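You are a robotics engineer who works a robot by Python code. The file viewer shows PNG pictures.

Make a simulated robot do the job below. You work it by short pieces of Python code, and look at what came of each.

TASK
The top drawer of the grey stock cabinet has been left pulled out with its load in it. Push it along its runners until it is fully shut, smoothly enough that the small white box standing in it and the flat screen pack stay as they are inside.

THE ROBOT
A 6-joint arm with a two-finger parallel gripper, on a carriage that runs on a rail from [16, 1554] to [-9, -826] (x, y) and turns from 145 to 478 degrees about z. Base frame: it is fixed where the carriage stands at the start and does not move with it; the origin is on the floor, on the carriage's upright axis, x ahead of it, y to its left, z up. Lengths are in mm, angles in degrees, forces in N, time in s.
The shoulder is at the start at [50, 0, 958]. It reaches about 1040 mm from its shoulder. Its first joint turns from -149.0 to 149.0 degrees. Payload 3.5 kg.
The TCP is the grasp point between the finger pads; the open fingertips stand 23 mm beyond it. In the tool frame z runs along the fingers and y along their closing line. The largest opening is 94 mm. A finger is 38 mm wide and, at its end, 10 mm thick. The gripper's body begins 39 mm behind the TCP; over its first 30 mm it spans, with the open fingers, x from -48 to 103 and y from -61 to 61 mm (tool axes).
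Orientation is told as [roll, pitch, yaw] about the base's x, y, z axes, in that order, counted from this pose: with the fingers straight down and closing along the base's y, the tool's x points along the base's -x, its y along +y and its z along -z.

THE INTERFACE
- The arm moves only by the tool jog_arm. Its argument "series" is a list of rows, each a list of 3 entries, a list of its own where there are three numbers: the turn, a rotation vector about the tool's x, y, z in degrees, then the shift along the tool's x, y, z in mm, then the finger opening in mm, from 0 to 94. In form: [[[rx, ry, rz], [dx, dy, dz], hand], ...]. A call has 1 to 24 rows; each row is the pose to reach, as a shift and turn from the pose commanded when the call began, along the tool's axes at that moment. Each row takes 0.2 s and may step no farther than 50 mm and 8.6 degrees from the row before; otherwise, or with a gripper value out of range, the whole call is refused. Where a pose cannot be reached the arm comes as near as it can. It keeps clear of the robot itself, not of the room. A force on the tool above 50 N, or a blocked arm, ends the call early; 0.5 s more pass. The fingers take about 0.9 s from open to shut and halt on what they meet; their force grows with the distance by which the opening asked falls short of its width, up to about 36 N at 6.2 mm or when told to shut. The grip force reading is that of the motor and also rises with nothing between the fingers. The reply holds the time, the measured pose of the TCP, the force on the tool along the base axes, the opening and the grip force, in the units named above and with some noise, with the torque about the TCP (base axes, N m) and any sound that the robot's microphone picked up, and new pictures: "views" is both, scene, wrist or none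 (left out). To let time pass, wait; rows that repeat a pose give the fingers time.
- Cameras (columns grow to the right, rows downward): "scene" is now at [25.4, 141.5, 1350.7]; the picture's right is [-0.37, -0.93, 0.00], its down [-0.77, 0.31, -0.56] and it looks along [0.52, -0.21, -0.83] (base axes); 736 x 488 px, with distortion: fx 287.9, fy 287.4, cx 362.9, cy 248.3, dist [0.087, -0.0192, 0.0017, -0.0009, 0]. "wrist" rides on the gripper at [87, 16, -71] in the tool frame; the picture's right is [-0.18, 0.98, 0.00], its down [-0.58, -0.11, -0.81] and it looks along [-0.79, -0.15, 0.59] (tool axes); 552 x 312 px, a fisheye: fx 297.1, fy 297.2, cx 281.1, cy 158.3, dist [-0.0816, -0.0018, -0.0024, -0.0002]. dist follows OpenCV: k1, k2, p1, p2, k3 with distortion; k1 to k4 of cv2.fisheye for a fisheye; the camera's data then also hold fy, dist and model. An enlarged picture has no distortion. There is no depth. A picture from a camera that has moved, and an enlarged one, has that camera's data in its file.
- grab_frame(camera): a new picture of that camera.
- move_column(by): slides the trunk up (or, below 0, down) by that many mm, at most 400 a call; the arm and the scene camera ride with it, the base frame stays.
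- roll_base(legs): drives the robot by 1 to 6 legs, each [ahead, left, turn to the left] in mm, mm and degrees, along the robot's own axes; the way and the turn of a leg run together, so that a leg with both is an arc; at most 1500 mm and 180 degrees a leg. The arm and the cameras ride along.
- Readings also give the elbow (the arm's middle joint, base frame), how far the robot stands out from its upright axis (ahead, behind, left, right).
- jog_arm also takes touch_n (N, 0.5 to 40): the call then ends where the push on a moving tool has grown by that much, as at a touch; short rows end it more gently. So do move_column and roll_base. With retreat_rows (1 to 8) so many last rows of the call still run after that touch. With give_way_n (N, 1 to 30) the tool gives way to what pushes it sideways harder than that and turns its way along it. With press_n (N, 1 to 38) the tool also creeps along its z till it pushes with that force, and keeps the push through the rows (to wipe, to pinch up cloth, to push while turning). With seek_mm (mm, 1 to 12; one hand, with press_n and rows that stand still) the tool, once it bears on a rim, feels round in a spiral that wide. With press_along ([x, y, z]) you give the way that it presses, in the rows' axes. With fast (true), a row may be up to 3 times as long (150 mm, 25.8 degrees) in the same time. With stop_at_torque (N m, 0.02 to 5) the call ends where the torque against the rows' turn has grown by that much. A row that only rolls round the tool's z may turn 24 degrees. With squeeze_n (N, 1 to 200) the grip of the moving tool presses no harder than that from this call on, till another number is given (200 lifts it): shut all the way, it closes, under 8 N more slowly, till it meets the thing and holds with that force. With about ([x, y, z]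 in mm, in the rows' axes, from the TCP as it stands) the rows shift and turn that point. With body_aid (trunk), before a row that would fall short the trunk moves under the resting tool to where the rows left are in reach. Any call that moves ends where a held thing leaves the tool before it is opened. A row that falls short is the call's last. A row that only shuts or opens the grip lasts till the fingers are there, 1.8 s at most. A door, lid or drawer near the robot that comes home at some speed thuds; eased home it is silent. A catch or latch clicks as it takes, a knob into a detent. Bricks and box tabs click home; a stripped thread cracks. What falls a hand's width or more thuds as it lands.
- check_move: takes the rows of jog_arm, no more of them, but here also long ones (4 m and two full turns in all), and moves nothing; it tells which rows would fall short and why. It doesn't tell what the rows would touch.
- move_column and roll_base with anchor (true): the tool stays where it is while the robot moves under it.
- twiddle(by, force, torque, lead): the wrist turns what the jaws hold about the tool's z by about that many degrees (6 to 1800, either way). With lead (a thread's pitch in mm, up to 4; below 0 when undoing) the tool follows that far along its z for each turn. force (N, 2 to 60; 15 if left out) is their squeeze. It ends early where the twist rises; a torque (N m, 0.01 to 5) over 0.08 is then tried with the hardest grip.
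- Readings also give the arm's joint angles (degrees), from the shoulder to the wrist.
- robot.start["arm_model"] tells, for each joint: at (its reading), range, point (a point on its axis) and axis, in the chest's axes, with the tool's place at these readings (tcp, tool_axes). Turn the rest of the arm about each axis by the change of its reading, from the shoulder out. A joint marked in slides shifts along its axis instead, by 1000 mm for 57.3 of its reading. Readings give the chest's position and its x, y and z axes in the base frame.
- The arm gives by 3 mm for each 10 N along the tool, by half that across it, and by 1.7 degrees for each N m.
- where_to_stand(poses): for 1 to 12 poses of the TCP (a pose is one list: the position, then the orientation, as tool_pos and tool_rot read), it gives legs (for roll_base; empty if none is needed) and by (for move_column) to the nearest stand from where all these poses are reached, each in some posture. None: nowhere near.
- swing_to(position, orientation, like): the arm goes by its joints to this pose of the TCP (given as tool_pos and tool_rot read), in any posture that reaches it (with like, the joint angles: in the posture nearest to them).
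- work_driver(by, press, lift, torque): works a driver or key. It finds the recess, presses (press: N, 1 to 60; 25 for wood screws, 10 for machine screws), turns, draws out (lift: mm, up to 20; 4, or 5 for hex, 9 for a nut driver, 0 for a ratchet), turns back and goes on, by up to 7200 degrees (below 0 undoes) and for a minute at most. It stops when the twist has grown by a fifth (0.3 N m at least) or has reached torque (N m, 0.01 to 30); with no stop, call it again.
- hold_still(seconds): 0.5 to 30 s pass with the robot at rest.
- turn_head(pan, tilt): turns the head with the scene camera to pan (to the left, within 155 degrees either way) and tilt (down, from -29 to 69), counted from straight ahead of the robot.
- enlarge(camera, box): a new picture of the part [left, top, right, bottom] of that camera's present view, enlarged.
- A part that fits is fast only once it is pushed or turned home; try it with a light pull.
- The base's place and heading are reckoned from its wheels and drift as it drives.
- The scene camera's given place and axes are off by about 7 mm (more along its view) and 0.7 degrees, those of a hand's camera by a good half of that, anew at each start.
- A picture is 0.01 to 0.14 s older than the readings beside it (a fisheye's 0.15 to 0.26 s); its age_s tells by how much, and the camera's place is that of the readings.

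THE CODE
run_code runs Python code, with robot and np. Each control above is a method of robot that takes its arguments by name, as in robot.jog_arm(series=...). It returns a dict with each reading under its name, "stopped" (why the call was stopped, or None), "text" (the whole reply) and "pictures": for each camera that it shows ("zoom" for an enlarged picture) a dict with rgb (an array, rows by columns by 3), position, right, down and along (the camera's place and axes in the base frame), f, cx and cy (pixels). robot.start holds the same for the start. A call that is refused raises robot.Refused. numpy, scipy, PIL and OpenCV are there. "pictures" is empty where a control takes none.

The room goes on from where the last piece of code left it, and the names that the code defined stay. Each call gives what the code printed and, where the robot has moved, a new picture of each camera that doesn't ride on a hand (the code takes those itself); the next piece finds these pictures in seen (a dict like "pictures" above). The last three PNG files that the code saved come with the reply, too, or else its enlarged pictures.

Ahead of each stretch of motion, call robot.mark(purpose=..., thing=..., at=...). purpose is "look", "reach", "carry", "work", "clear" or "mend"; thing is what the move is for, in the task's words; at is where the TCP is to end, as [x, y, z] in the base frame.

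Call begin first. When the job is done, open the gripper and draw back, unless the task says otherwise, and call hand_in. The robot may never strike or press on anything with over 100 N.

Request:
begin()

```text
The code runs in /workdir/runs/start0.
t: 0.0
tool_pos: [136.3, -461.6, 786.2]
tool_rot: [0.0, 0.0, 0.0]
wrist_force: [0.3, -0.3, 0.0]
moment: [0.0, 0.02, -0.01]
finger_gap: 93.8
grip_force: 0.0
joint angles: [79.4, 0.0, 2.2, 1.8, 0.0, -90.0, -79.4]
elbow: [118.3, -361.2, 956.6]
trunk travel left (down, up): [-483.0, 487.0]
robot x, y, heading: [2.7, -0.6, 0.0]
stands out: [218.0, 287.0, 1765.0, 1038.0]
chest position: [-1.0, -0.1, 958.0]
chest axes: [[1.0, 0.0, 0.0], [0.0, 1.0, 0.0], [0.0, 0.0, 1.0]]
head pan, tilt: [-22.0, 55.7]
at 0 s; pictures: scene
```

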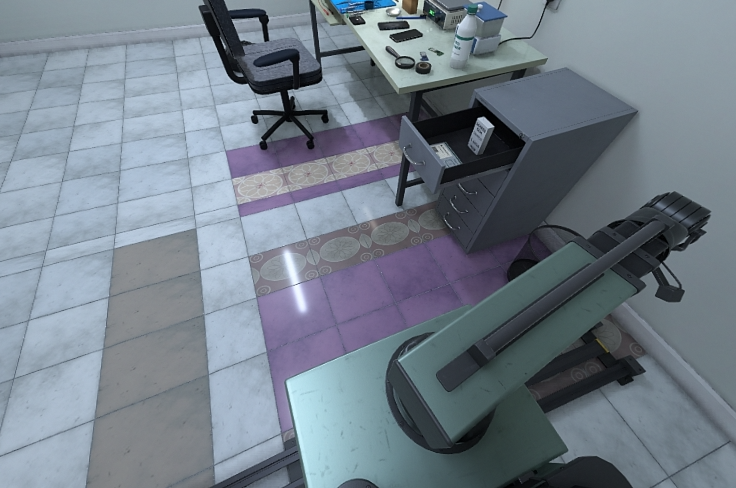

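```python
import numpy as np, cv2
from PIL import Image
s=robot.start
for k,v in s.items():
    if k=='pictures':
        for c,p in v.items():
            print(c,{a:(b if a!='rgb' else b.shape) for a,b in p.items()})
    else: print(k,v)
z=robot.enlarge(camera='scene',box=[385,60,645,260])
print(z['text'])
z0=z['pictures']['zoom']
print({a:(b if a!='rgb' else b.shape) for a,b in z0.items()})
Image.fromarray(z0['rgb']).save('z0.png')
z=robot.enlarge(camera='scene',box=[390,95,530,205])
z1=z['pictures']['zoom']
print({a:(b if a!='rgb' else b.shape) for a,b in z1.items()})
Image.fromarray(z1['rgb']).save('z1.png')
```

```text
stopped None
text t: 0.0
tool_pos: [136.3, -461.6, 786.2]
tool_rot: [0.0, 0.0, 0.0]
wrist_force: [0.3, -0.3, 0.0]
moment: [0.0, 0.02, -0.01]
finger_gap: 93.8
grip_force: 0.0
joint angles: [79.4, 0.0, 2.2, 1.8, 0.0, -90.0, -79.4]
elbow: [118.3, -361.2, 956.6]
trunk travel left (down, up): [-483.0, 487.0]
robot x, y, heading: [2.7, -0.6, 0.0]
stands out: [218.0, 287.0, 1765.0, 1038.0]
chest position: [-1.0, -0.1, 958.0]
chest axes: [[1.0, 0.0, 0.0], [0.0, 1.0, 0.0], [0.0, 0.0, 1.0]]
head pan, tilt: [-22.0, 55.7]
t 0.0
tool_pos [136.3, -461.6, 786.2]
tool_rot [0.0, 0.0, 0.0]
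wrist_force [0.3, -0.3, 0.0]
moment [0.0, 0.02, -0.01]
finger_gap 93.8
grip_force 0.0
joint angles [79.4, 0.0, 2.2, 1.8, 0.0, -90.0, -79.4]
elbow [118.3, -361.2, 956.6]
trunk travel left (down, up) [-483.0, 487.0]
robot x, y, heading [2.7, -0.6, 0.0]
stands out [218.0, 287.0, 1765.0, 1038.0]
chest position [-1.0, -0.1, 958.0]
chest axes [[1.0, 0.0, 0.0], [0.0, 1.0, 0.0], [0.0, 0.0, 1.0]]
head pan, tilt [-22.0, 55.7]
scene {'position': array([  25.4,  141.5, 1350.7]), 'right': array([-0.3744, -0.9273,  0.    ]), 'down': array([-0.7656,  0.3091, -0.5642]), 'along': array([ 0.5232, -0.2112, -0.8256]), 'f': 287.9, 'cx': 362.9, 'cy': 248.3, 'fy': 287.4, 'dist': array([ 0.087 , -0.0192,  0.0017, -0.0009,  0.    ]), 'model': 'radial', 'age_s': 0.042, 'rgb': (488, 736, 3)}
wrist {'position': array([  50.8, -445.3,  857.5]), 'right': array([ 1.849e-01,  9.828e-01, -9.000e-04]), 'down': array([ 0.5808, -0.1086,  0.8068]), 'along': array([ 0.7928, -0.1496, -0.591 ]), 'f': 297.1, 'cx': 281.1, 'cy': 158.3, 'fy': 297.2, 'dist': array([-0.0816, -0.0018, -0.0024, -0.0002]), 'model': 'fisheye', 'age_s': 0.203, 'rgb': (312, 552, 3)}
arm_model {'at': [79.38, 0.0, 2.2, 1.8, 0.0, -90.0, -79.38], 'range': [[-147.0, 147.0], [0.0, 0.0], [0.0, 14.0], [0.0, 14.0], [-164.0, 164.0], [-115.0, 115.0], [-172.0, 172.0]], 'point': [[50.0, 0.0, -110.0], [50.0, 0.0, 0.0], [108.7, -312.9, 0.0], [118.2, -363.5, 0.0], [118.2, -363.5, 0.0], [136.6, -461.8, 0.0], [136.6, -461.8, -65.0]], 'axis': [[0.0, 0.0, -1.0], [0.0, 0.0, 0.0], [0.1843, -0.9829, 0.0], [0.1843, -0.9829, 0.0], [0.1843, -0.9829, 0.0], [-0.9829, -0.1843, 0.0001], [-0.0001, 0.0, -1.0]], 'slides': [False, False, True, True, False, False, False], 'tcp': [136.6, -461.7, -172.0], 'tool_axes': [[-1.0, 0.0, 0.0001], [0.0, 1.0, 0.0], [-0.0001, 0.0, -1.0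]]}
2.49 times; it has an f, cx and cy of its own
{'position': array([  25.4,  141.5, 1350.7]), 'right': array([-0.3744, -0.9273,  0.    ]), 'down': array([-0.7656,  0.3091, -0.5642]), 'along': array([ 0.5232, -0.2112, -0.8256]), 'f': 718.2, 'cx': 8.5, 'cy': 457.1, 'age_s': 0.042, 'rgb': (486, 736, 3)}
{'position': array([  25.4,  141.5, 1350.7]), 'right': array([-0.3744, -0.9273,  0.    ]), 'down': array([-0.7656,  0.3091, -0.5642]), 'along': array([ 0.5232, -0.2112, -0.8256]), 'f': 1295.5, 'cx': -58.6, 'cy': 677.2, 'age_s': 0.042, 'rgb': (486, 736, 3)}
at 0 s; pictures: z0.png, z1.png
```

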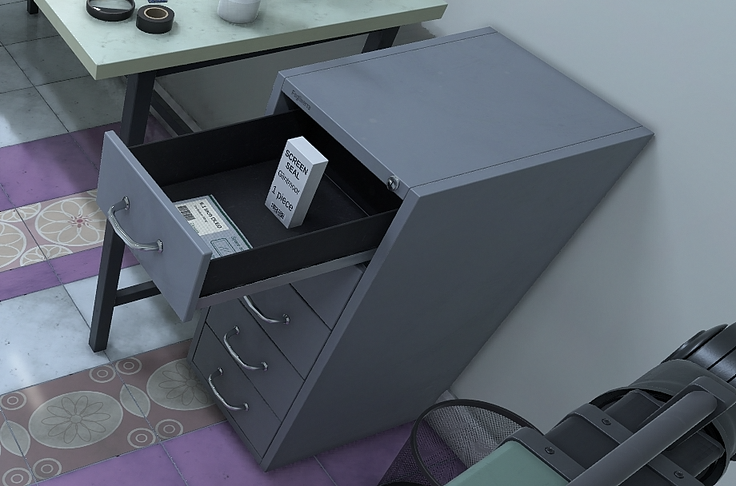

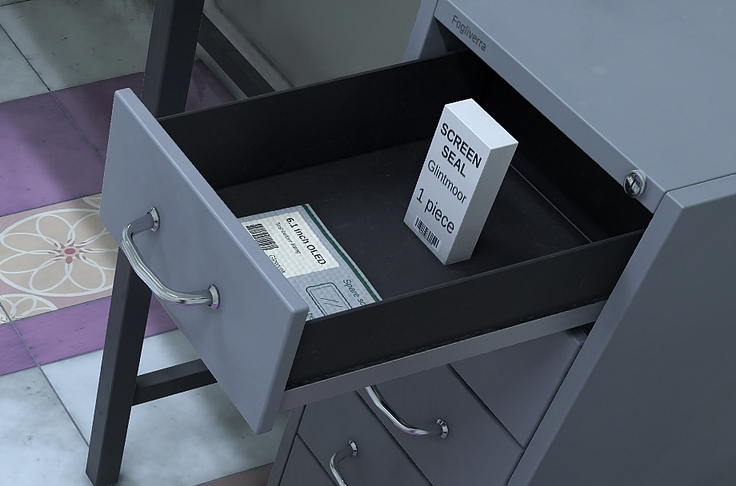

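```python
w=robot.grab_frame(camera='wrist')['pictures']['wrist']
Image.fromarray(w['rgb']).resize((1104,624),Image.LANCZOS).save('w0.png')
def ray(p,u,v):
    f=p['f'];fy=p.get('fy',f)
    K=np.array([[f,0,p['cx']],[0,fy,p['cy']],[0,0,1.]])
    pt=np.array([[[u,v]]],float)
    if p.get('model')=='fisheye': x,y=cv2.fisheye.undistortPoints(pt,K,np.array(p['dist']))[0,0]
    elif 'dist' in p: x,y=cv2.undistortPoints(pt,K,np.array(p['dist']))[0,0]
    else: x,y=(u-p['cx'])/f,(v-p['cy'])/fy
    d=x*np.array(p['right'])+y*np.array(p['down'])+np.array(p['along'])
    return np.array(p['position'],float),d/np.linalg.norm(d)
def onz(p,u,v,z):
    o,d=ray(p,u,v); return o+d*(z-o[2])/d[2]
def proj(p,P):
    d=np.array(P,float)-p['position']
    c=np.array([d@p['right'],d@p['down'],d@p['along']])
    f=p['f'];fy=p.get('fy',f)
    K=np.array([[f,0,p['cx']],[0,fy,p['cy']],[0,0,1.]])
    if p.get('model')=='fisheye': return cv2.fisheye.projectPoints(c.reshape(1,1,3),np.zeros(3),np.zeros(3),K,np.array(p['dist']))[0].ravel()
    return cv2.projectPoints(c.reshape(1,1,3),np.zeros(3),np.zeros(3),K,np.array(p.get('dist',np.zeros(5))))[0].ravel()
A=onz(z0,265,471,0);B=onz(z0,188,359,0)
print(A,B)
o,d=ray(z0,412,190)
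t=((A-o)[:2]@d[:2])/(d[:2]@d[:2]);print(o+t*d)
o,d=ray(z0,279,72)
t=((B-o)[:2]@d[:2])/(d[:2]@d[:2]);print(o+t*d)
z2=robot.enlarge(camera='scene',box=[420,180,540,260])['pictures']['zoom']
Image.fromarray(z2['rgb']).save('z2.png')
```

```text
[ 630.36441219 -724.60108396    0.        ] [ 989.34227723 -733.9884177     0.        ]
[ 634.37025872 -721.77528617  723.19247204]
[ 985.5678925  -738.10848146  717.12147469]
at 0 s; pictures: w0.png, z2.png
```

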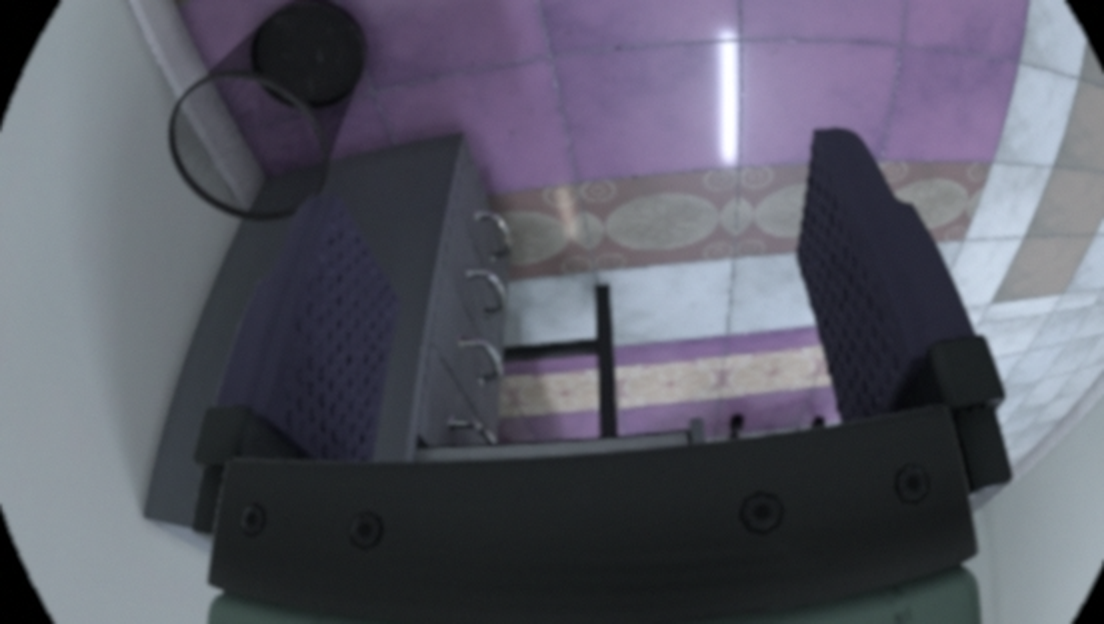

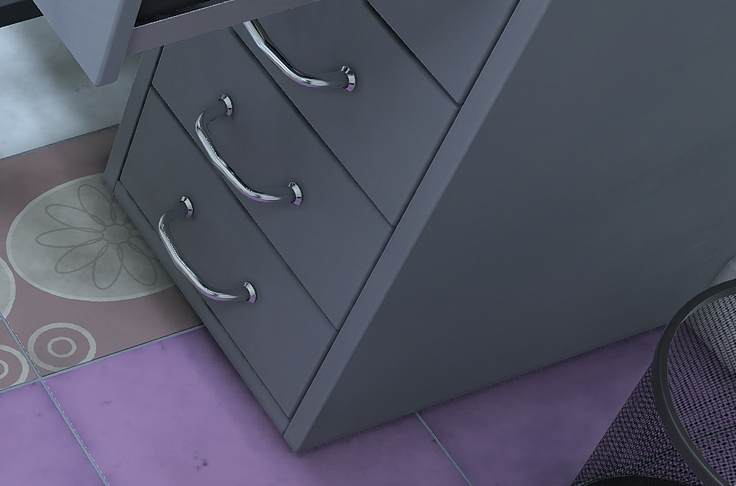

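```python
np.set_printoptions(precision=1,suppress=True)
H=720
for n,(u,v) in dict(fr=(412,189),fl=(279,72),bl=(491,27),br=(654,133)).items(): print(n,onz(z0,u,v,H))
for zz in (685,695,700):
    print(zz,[onz(z1,u,v,zz) for u,v in [(115,91),(129,88),(294,313),(308,308)]])
    print('  side',[onz(z1,u,v,zz-20) for u,v in [(306,322),(644,230),(158,118),(466,50)]])
def tri(obs):
    A=np.zeros((3,3));b=np.zeros(3)
    for p,u,v in obs:
        o,d=ray(p,u,v);M=np.eye(3)-np.outer(d,d);A+=M;b+=M@o
    P=np.linalg.solve(A,b)
    return P,[np.linalg.norm(np.cross(P-ray(p,u,v)[0],ray(p,u,v)[1])) for p,u,v in obs]
print(tri([(z2,296,453),(w,462/2,133/2)]))
print(tri([(z1,258,434),(w,702/2,419/2)]))
print(tri([(z0,654,133),(w,144/2,517/2)]))
def ony(p,u,v,y):
    o,d=ray(p,u,v); return o+d*(y-o[1])/d[1]
z3=robot.enlarge(camera='scene',box=[390,108,470,200])['pictures']['zoom']
Image.fromarray(z3['rgb']).resize((z3['rgb'].shape[1]*2,z3['rgb'].shape[0]*2),Image.LANCZOS).save('z3.png')
z4=robot.enlarge(camera='scene',box=[455,80,545,170])['pictures']['zoom']
Image.fromarray(z4['rgb']).resize((z4['rgb'].shape[1]*2,z4['rgb'].shape[0]*2),Image.LANCZOS).save('z4.png')
```

```text
fr [ 639.3 -727.7  720. ]
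fl [ 981.2 -734.1  720. ]
bl [  969.6 -1176.6   720. ]
br [  613.2 -1166.4   720. ]
685 [array([ 981.9, -413.3,  685. ]), array([ 981.5, -427.2,  685. ]), array([ 660.7, -407.9,  685. ]), array([ 661.7, -420.9,  685. ])]
  side [array([ 667. , -427.7,  665. ]), array([ 660.7, -750.7,  665. ]), array([ 957.3, -447.1,  665. ]), array([ 946.7, -772.5,  665. ])]
695 [array([ 967.6, -405. ,  695. ]), array([ 967.1, -418.6,  695. ]), array([ 651.2, -399.7,  695. ]), array([ 652.1, -412.5,  695. ])]
  side [array([ 657.6, -419.4,  675. ]), array([ 651.4, -737.7,  675. ]), array([ 943.7, -438.5,  675. ]), array([ 933.2, -759.1,  675. ])]
700 [array([ 960.4, -400.8,  700. ]), array([ 959.9, -414.4,  700. ]), array([ 646.4, -395.5,  700. ]), array([ 647.4, -408.3,  700. ])]
  side [array([ 652.9, -415.3,  680. ]), array([ 646.8, -731.2,  680. ]), array([ 936.9, -434.2,  680. ]), array([ 926.5, -752.5,  680. ])]
(array([ 644.2, -745.6,  -33.9]), [np.float64(2.212678453660031), np.float64(2.2126784536599224)])
(array([ 651.6, -398.7,  570.2]), [np.float64(2.2900507081312744), np.float64(2.2900507081313184)])
(array([  612.3, -1176.8,   720.8]), [np.float64(6.7243737795369105), np.float64(6.7243737795371)])
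at 0 s; pictures: z3.png, z4.png
```

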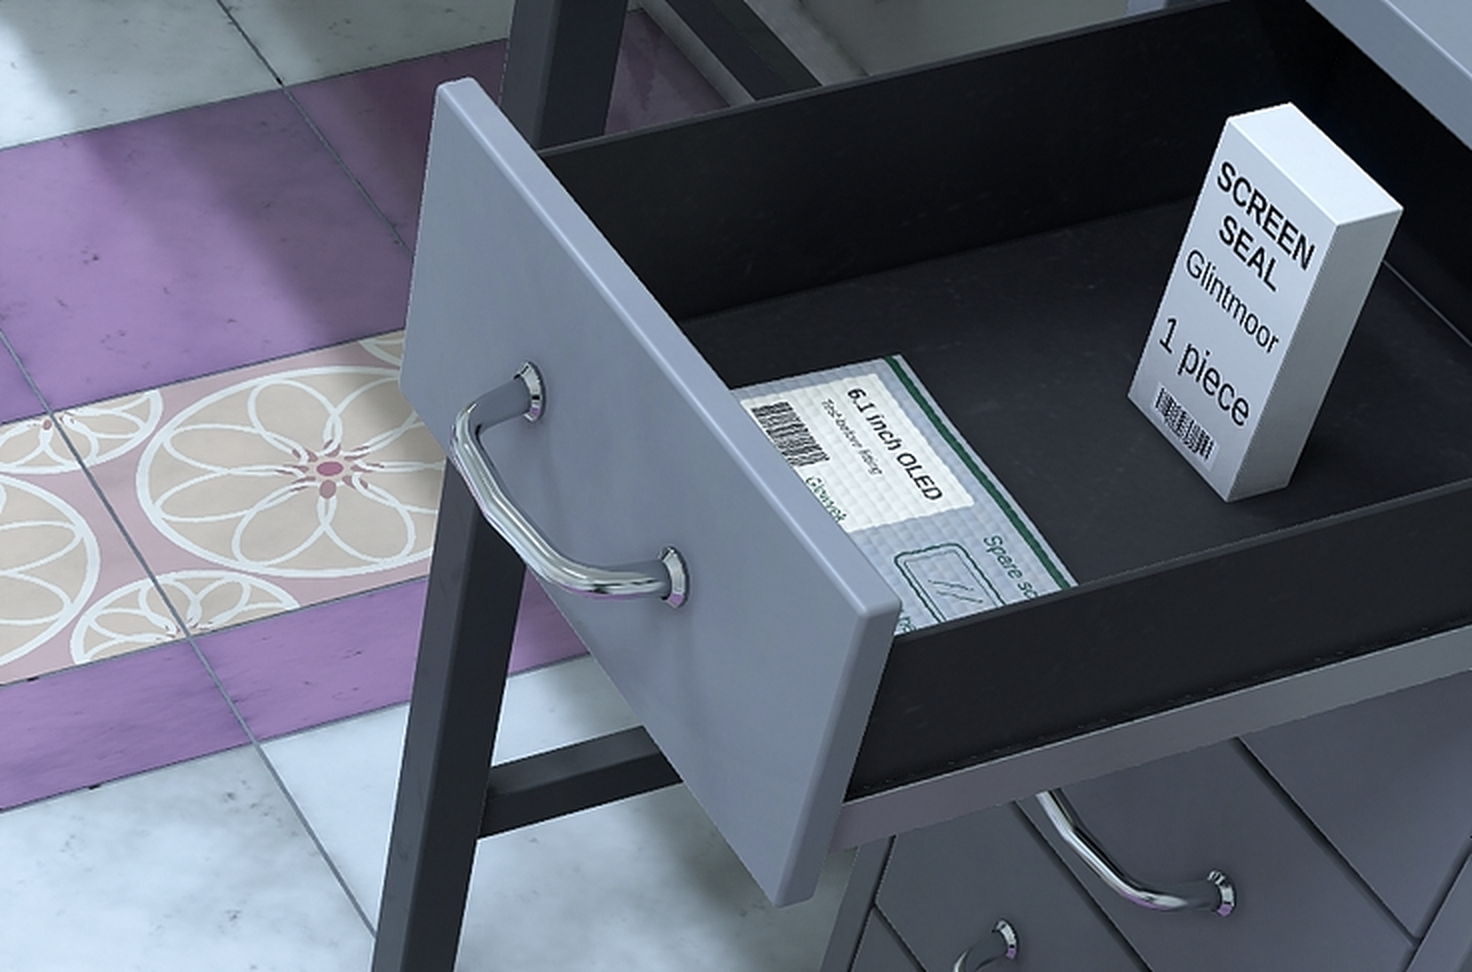

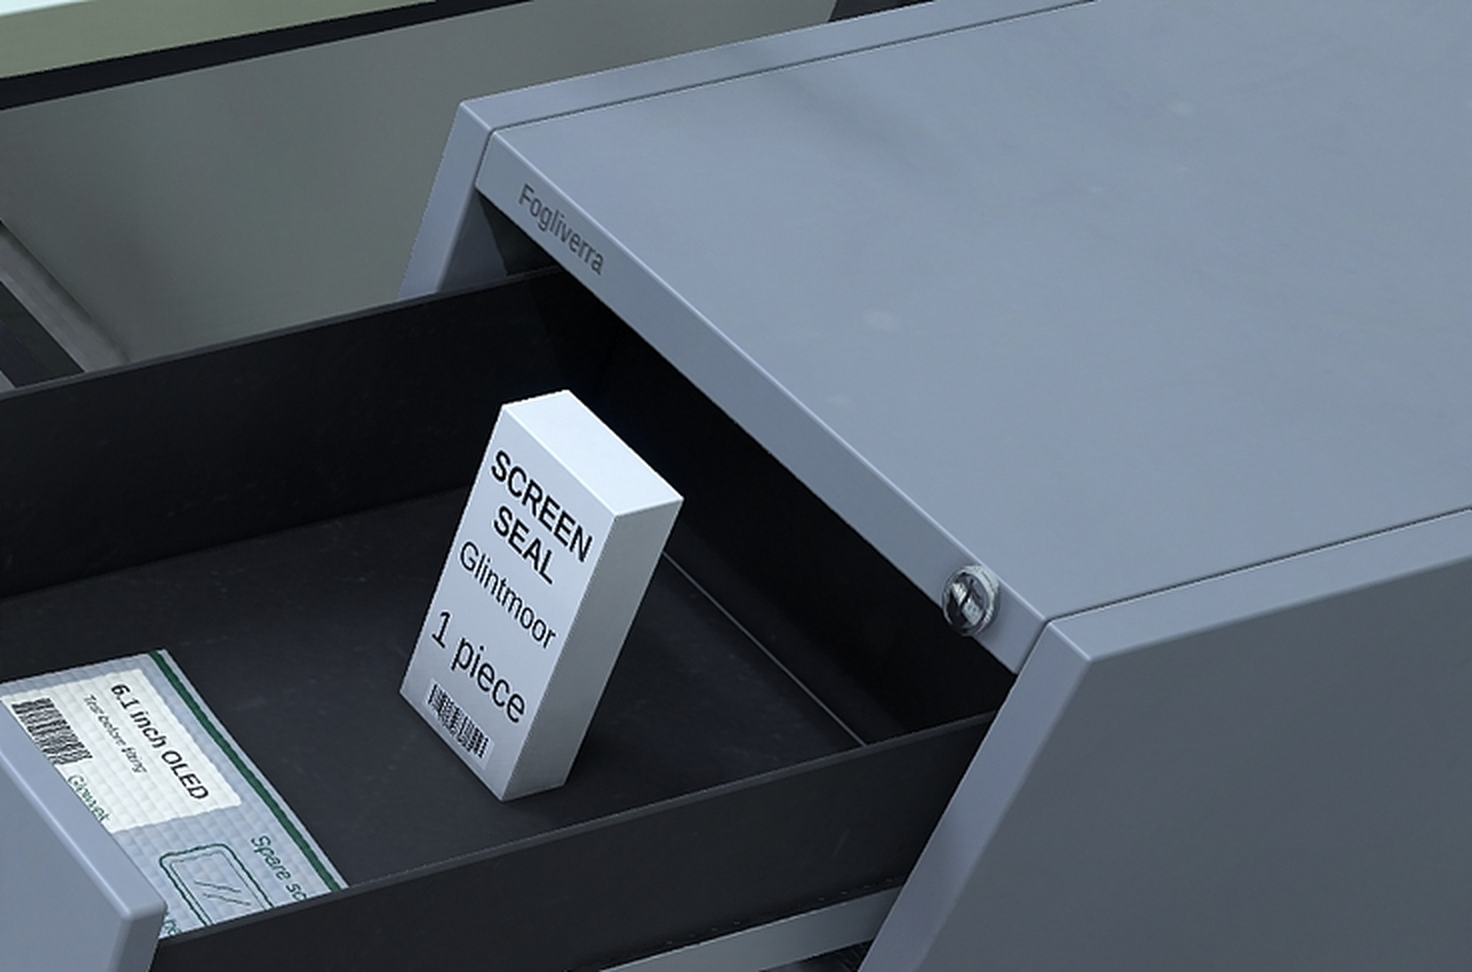

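```python
from scipy.spatial.transform import Rotation as Rot, Slerp
yaw=np.radians(-1.0)
ex=np.array([np.cos(yaw),np.sin(yaw),0]); nrm=np.array([-np.sin(yaw),np.cos(yaw),0])
def onpl(p,u,v,P0,n=nrm):
    o,d=ray(p,u,v); return o+d*((P0-o)@n)/(d@n)
C0=onz(z4,1088/2,659/2,720); print('cab corner',C0, onz(z4,463/2,102/2,720))
print('rail bottom',onpl(z4,1016/2,672/2,C0),onpl(z4,476/2,187/2,C0))
F0=onz(z3,860/2,612/2,692);print('front',F0,onz(z3,440/2,87/2,692))
for n,(u,v) in dict(br=(776,906),bl=(400,385),h1=(675,577),h2=(531,390)).items(): print(n,onpl(z3,u/2,v/2,F0))
hz=onpl(z3,675/2,577/2,F0)[2]
print('handle mid',onz(z3,500/2,510/2,hz))
for zb in (575,585):
    b=onz(z4,503/2,799/2,zb);print('box',b,onz(z4,566/2,783/2,zb),onz(z4,401/2,691/2,zb),onpl(z4,616/2,516/2,b))
R0=np.diag([-1.,1,-1])
def Rof(rpy): return Rot.from_euler('xyz',rpy,degrees=True).as_matrix()@R0
def row(Pc,Rc,P,R,g): return [np.degrees(Rot.from_matrix(Rc.T@R).as_rotvec()).tolist(),(Rc.T@(np.array(P)-Pc)).tolist(),float(g)]
Pc=np.array(s['tool_pos']);Rc=Rof(s['tool_rot'])
for rpy,x in (([-65,0,-1],811),([-65,0,15],780),([-65,0,-1],710)):
    R=Rof(rpy);zt=R[:,2]
    P1=np.array([x,-360,660])-23*zt;P2=np.array([x-6,-740,660])-23*zt
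    print(rpy,x,zt.round(2).tolist())
    print(robot.check_move(series=[row(Pc,Rc,P1,R,0),row(Pc,Rc,P2,R,0)])['text'])
    print(robot.where_to_stand(poses=[list(P1)+rpy,list(P2)+rpy])['text'])
```

```text
cab corner [ 621.1 -725.5  720. ] [ 982.6 -734.8  720. ]
rail bottom [ 642.8 -725.8  700.5] [ 958.3 -731.4  700.4]
front [ 656.5 -401.4  692. ] [ 970.3 -407.7  692. ]
br [ 657.4 -401.4  560.8]
bl [ 972.7 -406.9  561.3]
h1 [ 758.5 -403.2  627.9]
h2 [ 872.7 -405.2  627.1]
handle mid [ 814.4 -362.5  627.9]
box [ 772.  -663.7  575. ] [ 771.  -691.2  575. ] [ 841.6 -664.5  575. ] [ 770.7 -663.7  694. ]
box [ 762.4 -653.4  585. ] [ 761.4 -680.5  585. ] [ 831.1 -654.1  585. ] [ 761.  -653.3  702.5]
[-65, 0, -1] 811 [-0.02, -0.91, -0.42]
would fall short: row 1, 2 (row 1: the arm can't take that pose from this posture; short by 684.0 mm and 63.0 degrees; no clear posture reaches the last pose from here; with body_aid the robot looks for a place from which the rows are in reach)
legs: None
by: None
[-65, 0, 15] 780 [0.23, -0.88, -0.42]
would fall short: row 1, 2 (row 1: the arm can't take that pose from this posture; short by 649.0 mm and 66.0 degrees; no clear posture reaches the last pose from here; with body_aid the robot looks for a place from which the rows are in reach)
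legs: None
by: None
[-65, 0, -1] 710 [-0.02, -0.91, -0.42]
would fall short: row 1, 2 (row 1: the arm can't take that pose from this posture; short by 586.0 mm and 64.0 degrees; no clear posture reaches the last pose from here; with body_aid the robot looks for a place from which the rows are in reach)
legs: None
by: None
at 0 s; pictures: scene
```

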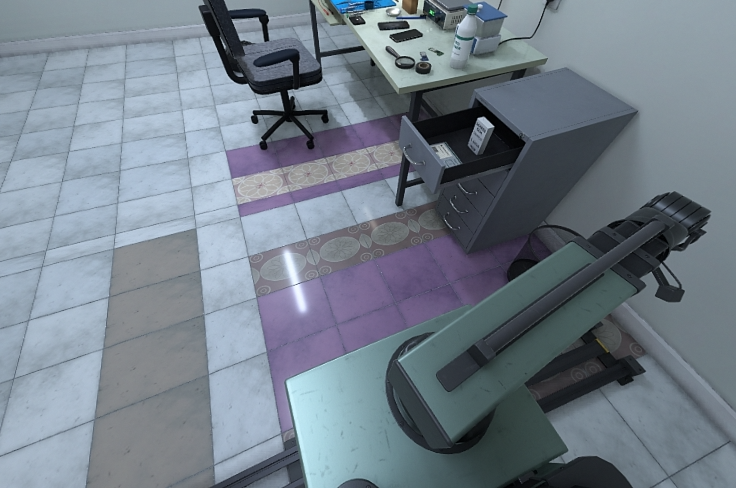

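```python
for d in ([0,0,-10],[0,0,-30],[0,0,-60],[0,0,-120],[0,0,-250],[0,0,60],[100,0,0],[300,100,0],[600,150,0],[600,-50,0]):
    print(d,robot.check_move(series=[row(Pc,Rc,Pc+d,Rc,94)])['text'])
for rpy in ([-10,0,0],[-30,0,0],[-65,0,0],[-90,0,0]):
    R=Rof(rpy);W=np.array([700,-180,958.]);P=W+172*R[:,2]
    print(rpy,robot.check_move(series=[row(Pc,Rc,[700,-180,786],Rc,94),row(Pc,Rc,P,R,94)])['text'])
    print('  ',robot.where_to_stand(poses=[list(P)+rpy])['text'].replace('\n',' '))
    print('  ',robot.where_to_stand(poses=[list(P-[0,0,200])+rpy])['text'].replace('\n',' '))
```

```text
[0, 0, -10] would fall short: row 1 (row 1: the arm can't take that pose from this posture; short by 10.0 mm and 0.0 degrees; no clear posture reaches the last pose from here; with body_aid the robot looks for a place from which the rows are in reach)
[0, 0, -30] would fall short: row 1 (row 1: the arm can't take that pose from this posture; short by 30.0 mm and 0.0 degrees; no clear posture reaches the last pose from here; with body_aid the robot looks for a place from which the rows are in reach)
[0, 0, -60] would fall short: row 1 (row 1: the arm can't take that pose from this posture; short by 60.0 mm and 0.0 degrees; no clear posture reaches the last pose from here; with body_aid the robot looks for a place from which the rows are in reach)
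[0, 0, -120] would fall short: row 1 (row 1: the arm can't take that pose from this posture; short by 119.0 mm and 0.0 degrees; no clear posture reaches the last pose from here; with body_aid the robot looks for a place from which the rows are in reach)
[0, 0, -250] would fall short: row 1 (row 1: the arm can't take that pose from this posture; short by 249.0 mm and 0.0 degrees; the last pose is in reach with the trunk moved by -250.0 mm; with body_aid the robot looks for a place from which the rows are in reach)
[0, 0, 60] would fall short: row 1 (row 1: the arm can't take that pose from this posture; short by 60.0 mm and 0.0 degrees; no clear posture reaches the last pose from here; with body_aid the robot looks for a place from which the rows are in reach)
[100, 0, 0] every row is in reach
[300, 100, 0] every row is in reach
[600, 150, 0] every row is in reach
[600, -50, 0] every row is in reach
[-10, 0, 0] every row is in reach
   legs: [] by: 0.0
   legs: [] by: -200.0
[-30, 0, 0] would fall short: row 2 (row 2: the arm can't take that pose from this posture; short by 86.0 mm and 29.0 degrees; another posture of the arm reaches the last pose; with body_aid the robot looks for a place from which the rows are in reach)
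   legs: [] by: 0.0
   legs: [] by: -200.0
[-65, 0, 0] would fall short: row 2 (row 2: the arm can't take that pose from this posture; short by 184.0 mm and 65.0 degrees; another posture of the arm reaches the last pose; with body_aid the robot looks for a place from which the rows are in reach)
   legs: [] by: 0.0
   legs: [] by: -200.0
[-90, 0, 0] would fall short: row 2 (row 2: the arm can't take that pose from this posture; short by 243.0 mm and 90.0 degrees; another posture of the arm reaches the last pose; with body_aid the robot looks for a place from which the rows are in reach)
   legs: [] by: 0.0
   legs: [] by: -200.0
at 0 s; pictures: scene
```

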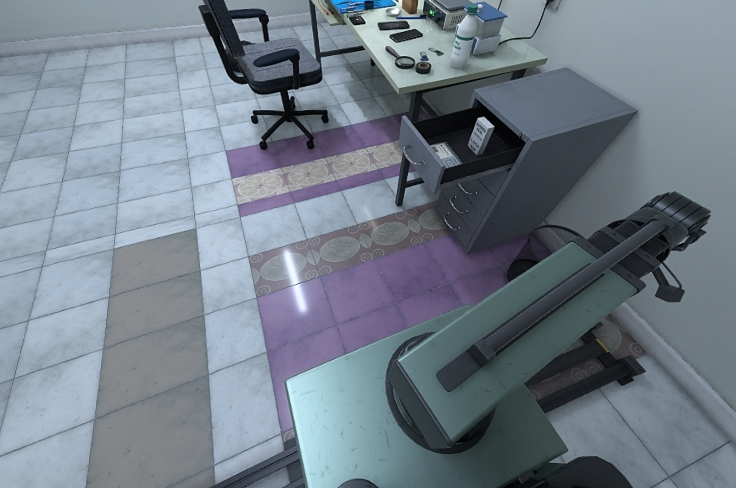

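```python
Rp=Rof([-70,0,-1]); zt=Rp[:,2]
W0=Pc-172*Rc[:,2]
tip=np.array([708,-372,0.]); W1=tip-195*zt; W1[2]=W0[2]
print(W0,W1)
sl=Slerp([0,1],Rot.from_matrix([Rc,Rp]))
def prof(N,a):
    v=np.ones(N)
    r=np.sin((np.arange(a)+.5)/a*np.pi/2)**1.3
    v[:a]=r;v[-a:]=r[::-1]
    return np.cumsum(v)/v.sum()
rows=[];prev=Pc
for u in prof(17,5):
    R=sl(min(u,1)).as_matrix();P=W0+(W1-W0)*u+172*R[:,2]
    rows.append(row(Pc,Rc,P,R,max(0,94*(1-u*1.15))));print(P,round(np.linalg.norm(P-prev),1));prev=P
print(robot.check_move(series=rows)['text'])
for L in (360,380,400):
    print(L,robot.check_move(series=rows+[row(Pc,Rc,P-nrm*L,Rp,0)])['text'])
```

```text
[ 136.3 -461.6  958.2] [ 711.2 -188.8  958.2]
[ 140.3 -461.2  786.2] 4.0
[ 156.3 -459.4  786.4] 16.1
[ 184.6 -456.3  787.1] 28.6
[ 223.  -451.9  789.1] 38.6
[ 266.8 -446.7  792.8] 44.3
[ 311.3 -441.   798. ] 45.2
[ 355.8 -434.7  804.7] 45.4
[ 400.3 -427.6  812.8] 45.7
[ 444.7 -419.8  822.1] 46.1
[ 489.2 -411.   832.7] 46.5
[ 533.7 -401.2  844.5] 47.0
[ 578.1 -390.2  857.2] 47.5
[ 621.9 -378.1  870.7] 47.3
[ 660.1 -366.5  883.1] 41.9
[ 688.5 -357.2  892.6] 31.3
[ 704.4 -351.8  898. ] 17.7
[ 708.4 -350.4  899.4] 4.4
every row is in reach
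360 every row is in reach
380 every row is in reach
400 would fall short: row 18 (row 18: joint 2, 3 at its end (1 is at the shoulder); short by 12.0 mm and 0.0 degrees; no clear posture reaches the last pose from here; with body_aid the robot looks for a place from which the rows are in reach)
at 0 s; pictures: scene
```

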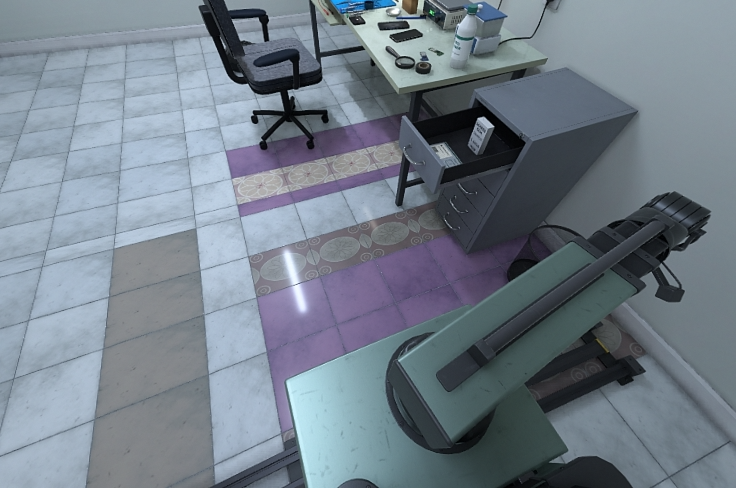

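```python
Rp=Rof([-70,0,6]); zt=Rp[:,2]
tip=np.array([710,-368,0.]); W1=tip-195*zt; W1[2]=W0[2]
sl=Slerp([0,1],Rot.from_matrix([Rc,Rp]))
rows=[]
for u in prof(17,5):
    R=sl(min(u,1)).as_matrix();P=W0+(W1-W0)*u+172*R[:,2]
    rows.append(row(Pc,Rc,P,R,max(0,94*(1-u*1.15))))
c=robot.check_move(series=rows+[row(Pc,Rc,P-nrm*405,Rp,0)])['text'];print(c)
if c.startswith('every'):
    robot.mark(purpose='reach',thing='top drawer of the grey stock cabinet',at=P.tolist())
    r1=robot.jog_arm(series=rows,views='wrist');print(r1['text'])
    w1=robot.grab_frame(camera='wrist')['pictures']['wrist']
    Image.fromarray(w1['rgb']).resize((1104,624),Image.LANCZOS).save('w1.png')
```

```text
every row is in reach
t: 2.1
tool_pos: [388.3, -429.5, 810.7]
tool_rot: [-30.7, -0.8, 2.4]
wrist_force: [1.0, -0.3, 0.3]
moment: [0.01, -0.01, 0.01]
finger_gap: 43.9
grip_force: 0.0
joint angles: [45.7, 0.0, 2.4, 2.0, -21.1, -67.1, -43.7]
elbow: [310.4, -266.4, 958.2]
out of reach, approached as far as the arm can: row 8 (row 8: the arm can't take that pose from this posture; short by 11.0 mm and 2.0 degrees)
joints allow a turn about the tool's z of: [210.0, -120.0]
trunk travel left (down, up): [-483.0, 487.0]
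robot x, y, heading: [2.7, -0.6, 0.0]
stands out: [437.0, 287.0, 1765.0, 1038.0]
chest position: [-1.0, -0.1, 958.0]
chest axes: [[1.0, 0.0, 0.0], [0.0, 1.0, 0.0], [0.0, 0.0, 1.0]]
head pan, tilt: [-22.0, 55.7]
at 2 s; pictures: scene, w1.png
```

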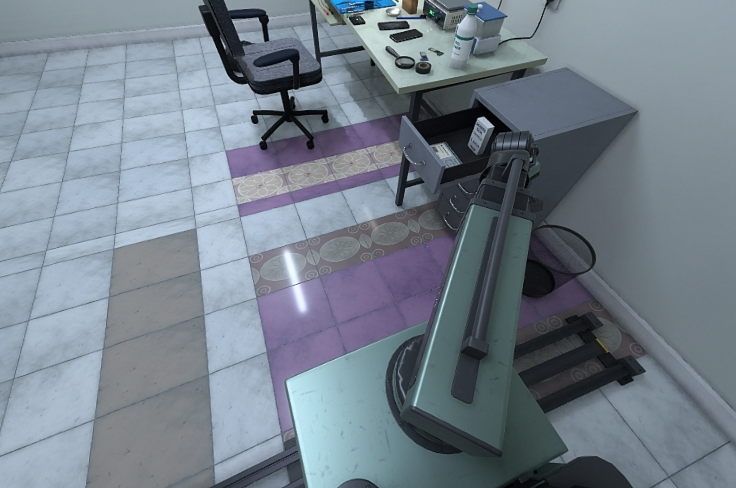

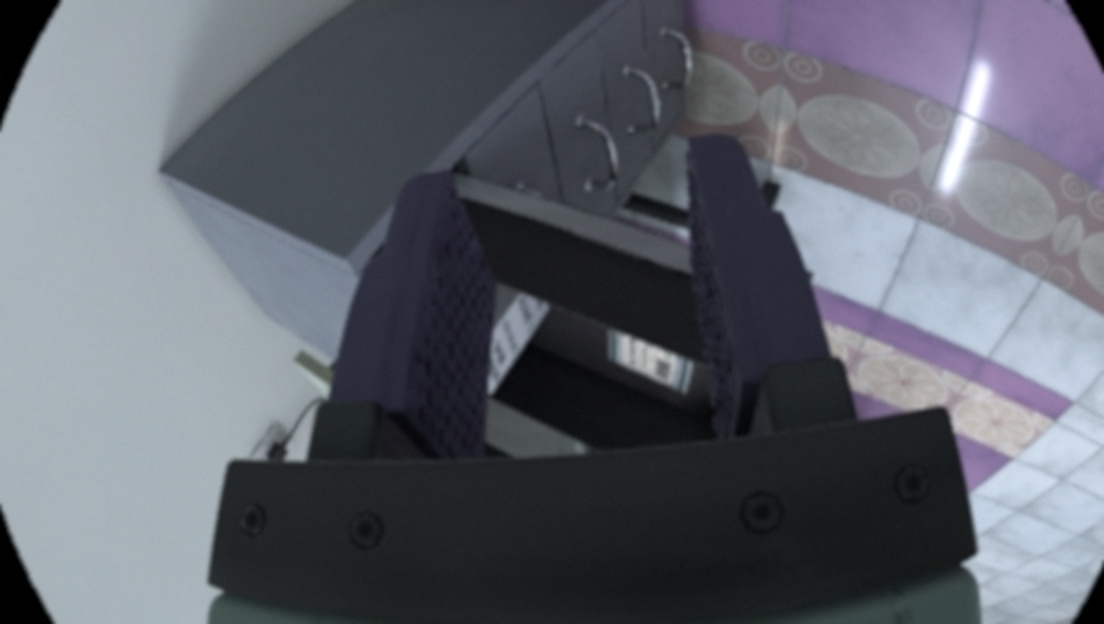

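```python
print(tri([(z0,654,133),(w1,160/2,171/2)]))
print(tri([(z4,1088/2,659/2),(w1,346/2,259/2)]))
print(tri([(z2,348,78),(w1,581/2,122/2)]),onpl(z2,348,78,C0))
print(tri([(z2,295,193),(w1,627/2,70/2)]),onpl(z2,295,193,C0))
am=s['arm_model']
def fk(q,chest):
    P=np.array(am['tcp']);R=np.array(am['tool_axes']).T
    for i in range(6,-1,-1):
        dq=q[i]-am['at'][i];a=np.array(am['axis'][i]);p=np.array(am['point'][i])
        if am['slides'][i]: P=P+a*dq*1000/57.3
        else:
            M=Rot.from_rotvec(a*np.radians(dq)).as_matrix();P=p+M@(P-p);R=M@R
    return P+chest,R
print(fk(r1['joint angles'],r1['chest position'])[0])
Pc=np.array(r1['tool_pos']);Rc=Rof(r1['tool_rot']);print(Pc-172*Rc[:,2])
from scipy.optimize import least_squares
def ik(P,R,q0,chest):
    mk=lambda x:[x[0],0,x[1]+.2,x[1]-.2,x[2],x[3],x[4]]
    def f(x):
        p,r=fk(mk(x),chest);return np.r_[p-P,3*np.degrees(Rot.from_matrix(r.T@R).as_rotvec())]
    o=least_squares(f,[q0[0],q0[2],q0[4],q0[5],q0[6]]);return np.array(mk(o.x)),o.fun
W1[2]=958.0;P1=W1+172*zt
q1,e=ik(P1,Rp,r1['joint angles'],r1['chest position']);print(P1,q1,e)
print(ik(P1-nrm*370,Rp,q1,r1['chest position']))
```

```text
(array([  604.4, -1146.8,   729.5]), [np.float64(0.025117050374985225), np.float64(0.025117050375119656)])
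(array([ 616.4, -723. ,  724.4]), [np.float64(2.8588594865240653), np.float64(2.858859486524249)])
(array([ 755.9, -732.7,  356.7]), [np.float64(2.387887862038341), np.float64(2.3878878620386694)]) [ 751.5 -727.7  359.2]
(array([ 765.9, -741.1,  206.1]), [np.float64(1.8582429800881837), np.float64(1.858242980088189)]) [ 753.7 -727.8  221.7]
[ 388.  -429.   810.1]
[ 382.6 -341.9  958.6]
[ 707.7 -346.5  899.2] [ 16.1   0.    7.9   7.5 -68.6 -69.3  -7.9] [ 0.  0. -0. -0.  0. -0.]
(array([ 41.2,   0. ,  12.9,  12.5, -61.8, -46.4, -20.2]), array([ 0.,  0., -0., -0., -0., -0.]))
at 2 s; pictures: none, as the robot has not moved
```

```python
P1=P1+np.array([-4,0,0])
robot.mark(purpose='reach',thing='top drawer of the grey stock cabinet',at=P1.tolist())
r2=robot.swing_to(position=P1.tolist(),orientation=[-70,0,6],like=q1.tolist());print(r2['text'])
w2=robot.grab_frame(camera='wrist')['pictures']['wrist']
Image.fromarray(w2['rgb']).resize((1104,624),Image.LANCZOS).save('w2.png')
```

```text
t: 3.8
tool_pos: [704.5, -346.1, 899.6]
tool_rot: [-69.8, 0.1, 5.7]
wrist_force: [-0.4, -0.3, 0.4]
moment: [-0.01, -0.04, -0.03]
finger_gap: 43.9
grip_force: 0.0
joint angles: [16.2, 0.0, 7.7, 7.4, -68.5, -69.5, -8.1]
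elbow: [595.3, -157.8, 957.0]
trunk travel left (down, up): [-483.0, 487.0]
robot x, y, heading: [2.7, -0.6, 0.0]
stands out: [748.0, 287.0, 1765.0, 1038.0]
chest position: [-1.0, -0.1, 958.0]
chest axes: [[1.0, 0.0, 0.0], [0.0, 1.0, 0.0], [0.0, 0.0, 1.0]]
head pan, tilt: [-22.0, 55.7]
at 4 s; pictures: scene, w2.png
```

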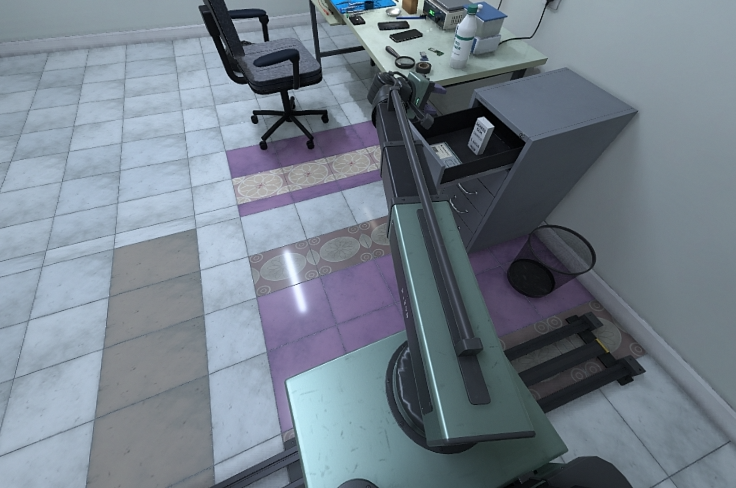

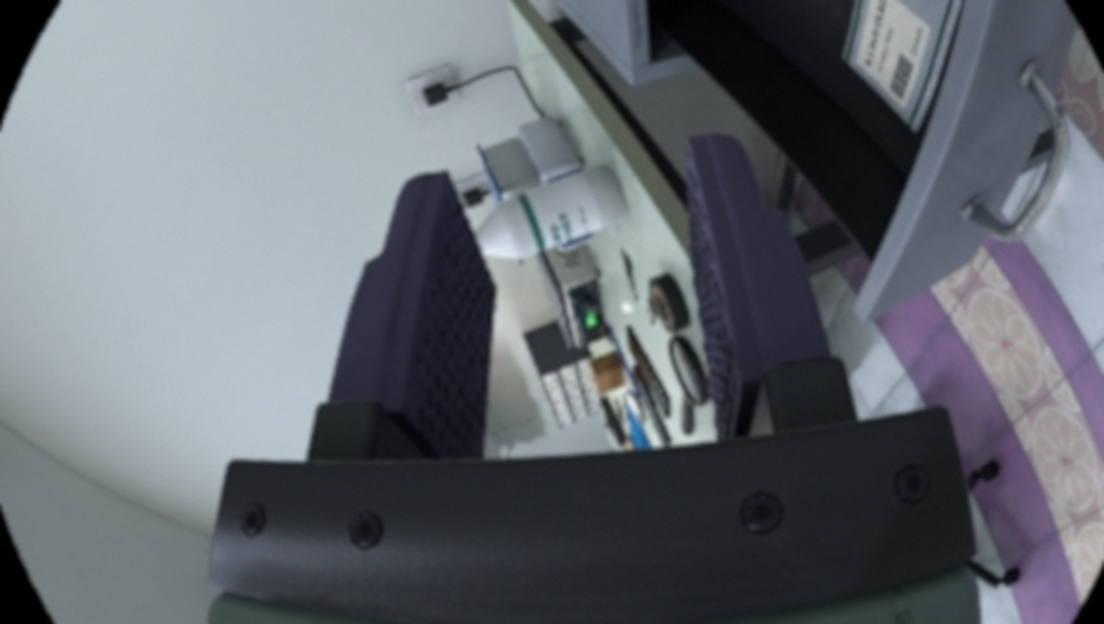

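```python
print('h1',tri([(z3,675/2,577/2),(w2,1027/2,72/2)]))
print('h2',tri([(z3,531/2,390/2),(w2,969/2,209/2)]))
print('far top',tri([(z3,440/2,87/2),(w2,867/2,321/2)]))
print('cab far top',tri([(z4,463/2,102/2),(w2,635/2,84/2)]))
Pc=np.array(r2['tool_pos']);Rc=Rof(r2['tool_rot'])
for t in ([0,-32,23],[0,32,23],[19,-32,23],[-19,-32,23],[-48,61,-39],[-48,-61,-39],[103,-61,-39],[103,61,-39]): print(t,Pc+Rc@t)
```

```text
h1 (array([ 729.4, -382.9,  656.1]), [np.float64(1.046847124020793), np.float64(1.046847124020802)])
h2 (array([ 834. , -382.8,  657.7]), [np.float64(2.4786158134344225), np.float64(2.4786158134345393)])
far top (array([ 950.2, -396.6,  698.5]), [np.float64(6.335351303297754), np.float64(6.335351303297728)])
cab far top (array([ 992.2, -747.1,  709.2]), [np.float64(4.035917700589547), np.float64(4.035917700589527)])
[0, -32, 23] [ 707.8 -378.6  921.7]
[0, 32, 23] [ 705.5 -356.6  861.6]
[19, -32, 23] [ 688.9 -380.5  921.7]
[-19, -32, 23] [ 726.7 -376.7  921.7]
[-48, 61, -39] [ 746.5 -284.   855.7]
[-48, -61, -39] [ 750.8 -325.9  970.2]
[103, -61, -39] [ 600.6 -340.9  970.5]
[103, 61, -39] [ 596.2 -299.   856. ]
at 4 s; pictures: none, as the robot has not moved
```

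```python
names=['x0','y0','yaw','W','D','H','out','zt','zb','side','hw','hz']
x0=np.array([621,-725,-1,358,440,720,325,695,565,22,57,630.])
def pts(m):
    a=np.radians(m[2]);e=np.array([np.cos(a),np.sin(a),0]);n=np.array([-np.sin(a),np.cos(a),0])
    L=lambda u,v,z:np.array([m[0],m[1],z])+u*e+v*n
    W,D,H,out,zt_,zb,sd,hw,hz=m[3:12]
    return dict(tn=L(0,0,H),tf=L(W,0,H),bn=L(0,0,0),bf=L(W,0,0),rn=L(0,-D,H),rf=L(W,-D,H),
      ftn=L(sd,out,zt_),ftf=L(W-sd,out,zt_),fbn=L(sd,out,zb),fbf=L(W-sd,out,zb),h1=L(W/2-hw,out+2,hz),h2=L(W/2+hw,out+2,hz),
      on=L(sd-2,0,zt_+2.5),of=L(W-sd+2,0,zt_+2.5))
obs=[('tn',z4,544,329.5),('tf',z4,231.5,51),('bn',z2,296,453),('bf',z2,103,180),('rn',z0,654,133),('rf',z0,491,27),
('ftn',z3,430,306),('ftf',z3,220,43.5),('fbn',z3,388,453),('fbf',z3,200,192.5),('h1',z3,337.5,288.5),('h2',z3,265.5,195),('on',z4,508,336),('of',z4,238,93.5),
('bn',w,231,66.5),('fbn',w,351,209.5),('rn',w,72,258.5),('rn',w1,80,85.5),('tn',w1,173,129.5),
('h1',w2,513.5,36),('h2',w2,484.5,104.5),('ftf',w2,433.5,160.5),('tf',w2,317.5,42)]
def adj(p,c):
    M=np.array([p['right'],p['down'],p['along']]).T
    M2=M@Rot.from_rotvec(np.radians(c[3:])).as_matrix()
    q=dict(p);q['position']=p['position']+M@c[:3];q['right'],q['down'],q['along']=M2.T;return q
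def res(x):
    Pn=pts(x[:12]);o=[]
    for n,p,u,v in obs:
        fe=p.get('model')=='fisheye'
        o+=list((proj(adj(p,x[18:24] if fe else x[12:18]),Pn[n])-[u,v])/(1.2 if fe else 2))
    return np.r_[o,x[12:15]/6,x[15:18]/.5,x[18:21]/3,x[21:24]/.3]
o=least_squares(res,np.r_[x0,np.zeros(12)]);X=o.x
sd=np.sqrt(np.diag(np.linalg.inv(o.jac.T@o.jac)))
print({n:(round(a,1),round(b,1)) for n,a,b in zip(names,X.tolist(),sd.tolist())});print(X[12:],o.fun)
for k,v in pts(X).items():print(k,v)
```

```text
{'x0': (613.9, 3.8), 'y0': (-730.0, 3.6), 'yaw': (-0.4, 0.3), 'W': (354.5, 2.1), 'D': (448.1, 4.1), 'H': (717.3, 1.9), 'out': (329.8, 1.7), 'zt': (694.3, 1.9), 'zb': (566.7, 2.2), 'side': (24.3, 1.1), 'hw': (55.6, 1.0), 'hz': (633.7, 2.2)}
[ 2.8  3.2  3.9 -0.3  0.4 -0.4 -1.7 -4.5  3.5  0.3  0.1 -0.1] [ 0.4 -0.2 -0.1  0.6 -0.4 -0.3  0.3 -0.2  0.3 -0.4 -0.2 -0.5  0.6  0.3
 -0.4  0.3  0.1 -0.6 -0.1  0.4 -0.2  0.  -0.4 -0.4 -0.5  0.1  0.6  0.4
  0.7 -0.1  0.3 -0.4  0.7  0.7 -0.1 -0.8  0.7 -0.8 -0.1 -0.1  0.3 -0.5
 -1.2  0.8 -1.   0.3  0.5  0.5  0.6 -0.6  0.8 -0.8 -0.6 -1.5  1.2  1.1
  0.2 -0.3]
tn [ 613.9 -730.   717.3]
tf [ 968.3 -732.5  717.3]
bn [ 613.9 -730.     0. ]
bf [ 968.3 -732.5    0. ]
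rn [  610.6 -1178.1   717.3]
rf [  965.  -1180.7   717.3]
ftn [ 640.5 -400.3  694.3]
ftf [ 946.4 -402.6  694.3]
fbn [ 640.5 -400.3  566.7]
fbf [ 946.4 -402.6  566.7]
h1 [ 737.9 -399.   633.7]
h2 [ 849.1 -399.9  633.7]
on [ 636.1 -730.1  696.8]
of [ 946.  -732.4  696.8]
at 4 s; pictures: none, as the robot has not moved
```

```python
robot.mark(purpose='reach',thing='top drawer of the grey stock cabinet',at=(Pc+[0,0,-237]).tolist())
r3=robot.move_column(by=-237);print(r3['text'])
w3=robot.grab_frame(camera='wrist')['pictures']['wrist']
im=cv2.resize(w3['rgb'],(1104,624),interpolation=cv2.INTER_CUBIC)
for k in ('h1','h2','ftf','fbf','ftn'):
    u=proj(adj(w3,X[18:24]),pts(X)[k])*2;cv2.circle(im,(int(u[0]),int(u[1])),4,(255,0,0),1)
Image.fromarray(im).save('w3.png')
sc=robot.grab_frame(camera='scene')['pictures']['scene']
u=proj(sc,[780,-560,650]);print(u)
z5=robot.enlarge(camera='scene',box=[int(u[0]-90),int(u[1]-55),int(u[0]+90),int(u[1]+65)])['pictures']['zoom']
Image.fromarray(z5['rgb']).resize((z5['rgb'].shape[1]*2,z5['rgb'].shape[0]*2),Image.LANCZOS).save('z5.png')
```

```text
t: 7.0
tool_pos: [704.2, -347.4, 662.8]
tool_rot: [-69.9, 0.2, 5.9]
wrist_force: [0.0, 1.0, -0.6]
moment: [-0.01, -0.04, 0.02]
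finger_gap: 43.9
grip_force: 0.0
joint angles: [16.3, 0.0, 7.7, 7.4, -68.5, -69.4, -8.2]
elbow: [590.5, -157.8, 721.5]
trunk travel left (down, up): [-246.0, 724.0]
robot x, y, heading: [2.7, -0.6, 0.0]
stands out: [748.0, 287.0, 1765.0, 1038.0]
chest position: [-0.0, 0.3, 721.8]
chest axes: [[1.0, 0.0, 0.0], [0.0, 1.0, 0.0], [0.0, 0.0, 1.0]]
head pan, tilt: [-22.0, 55.7]
[481.2  77.3]
at 7 s; pictures: scene, w3.png, z5.png
```

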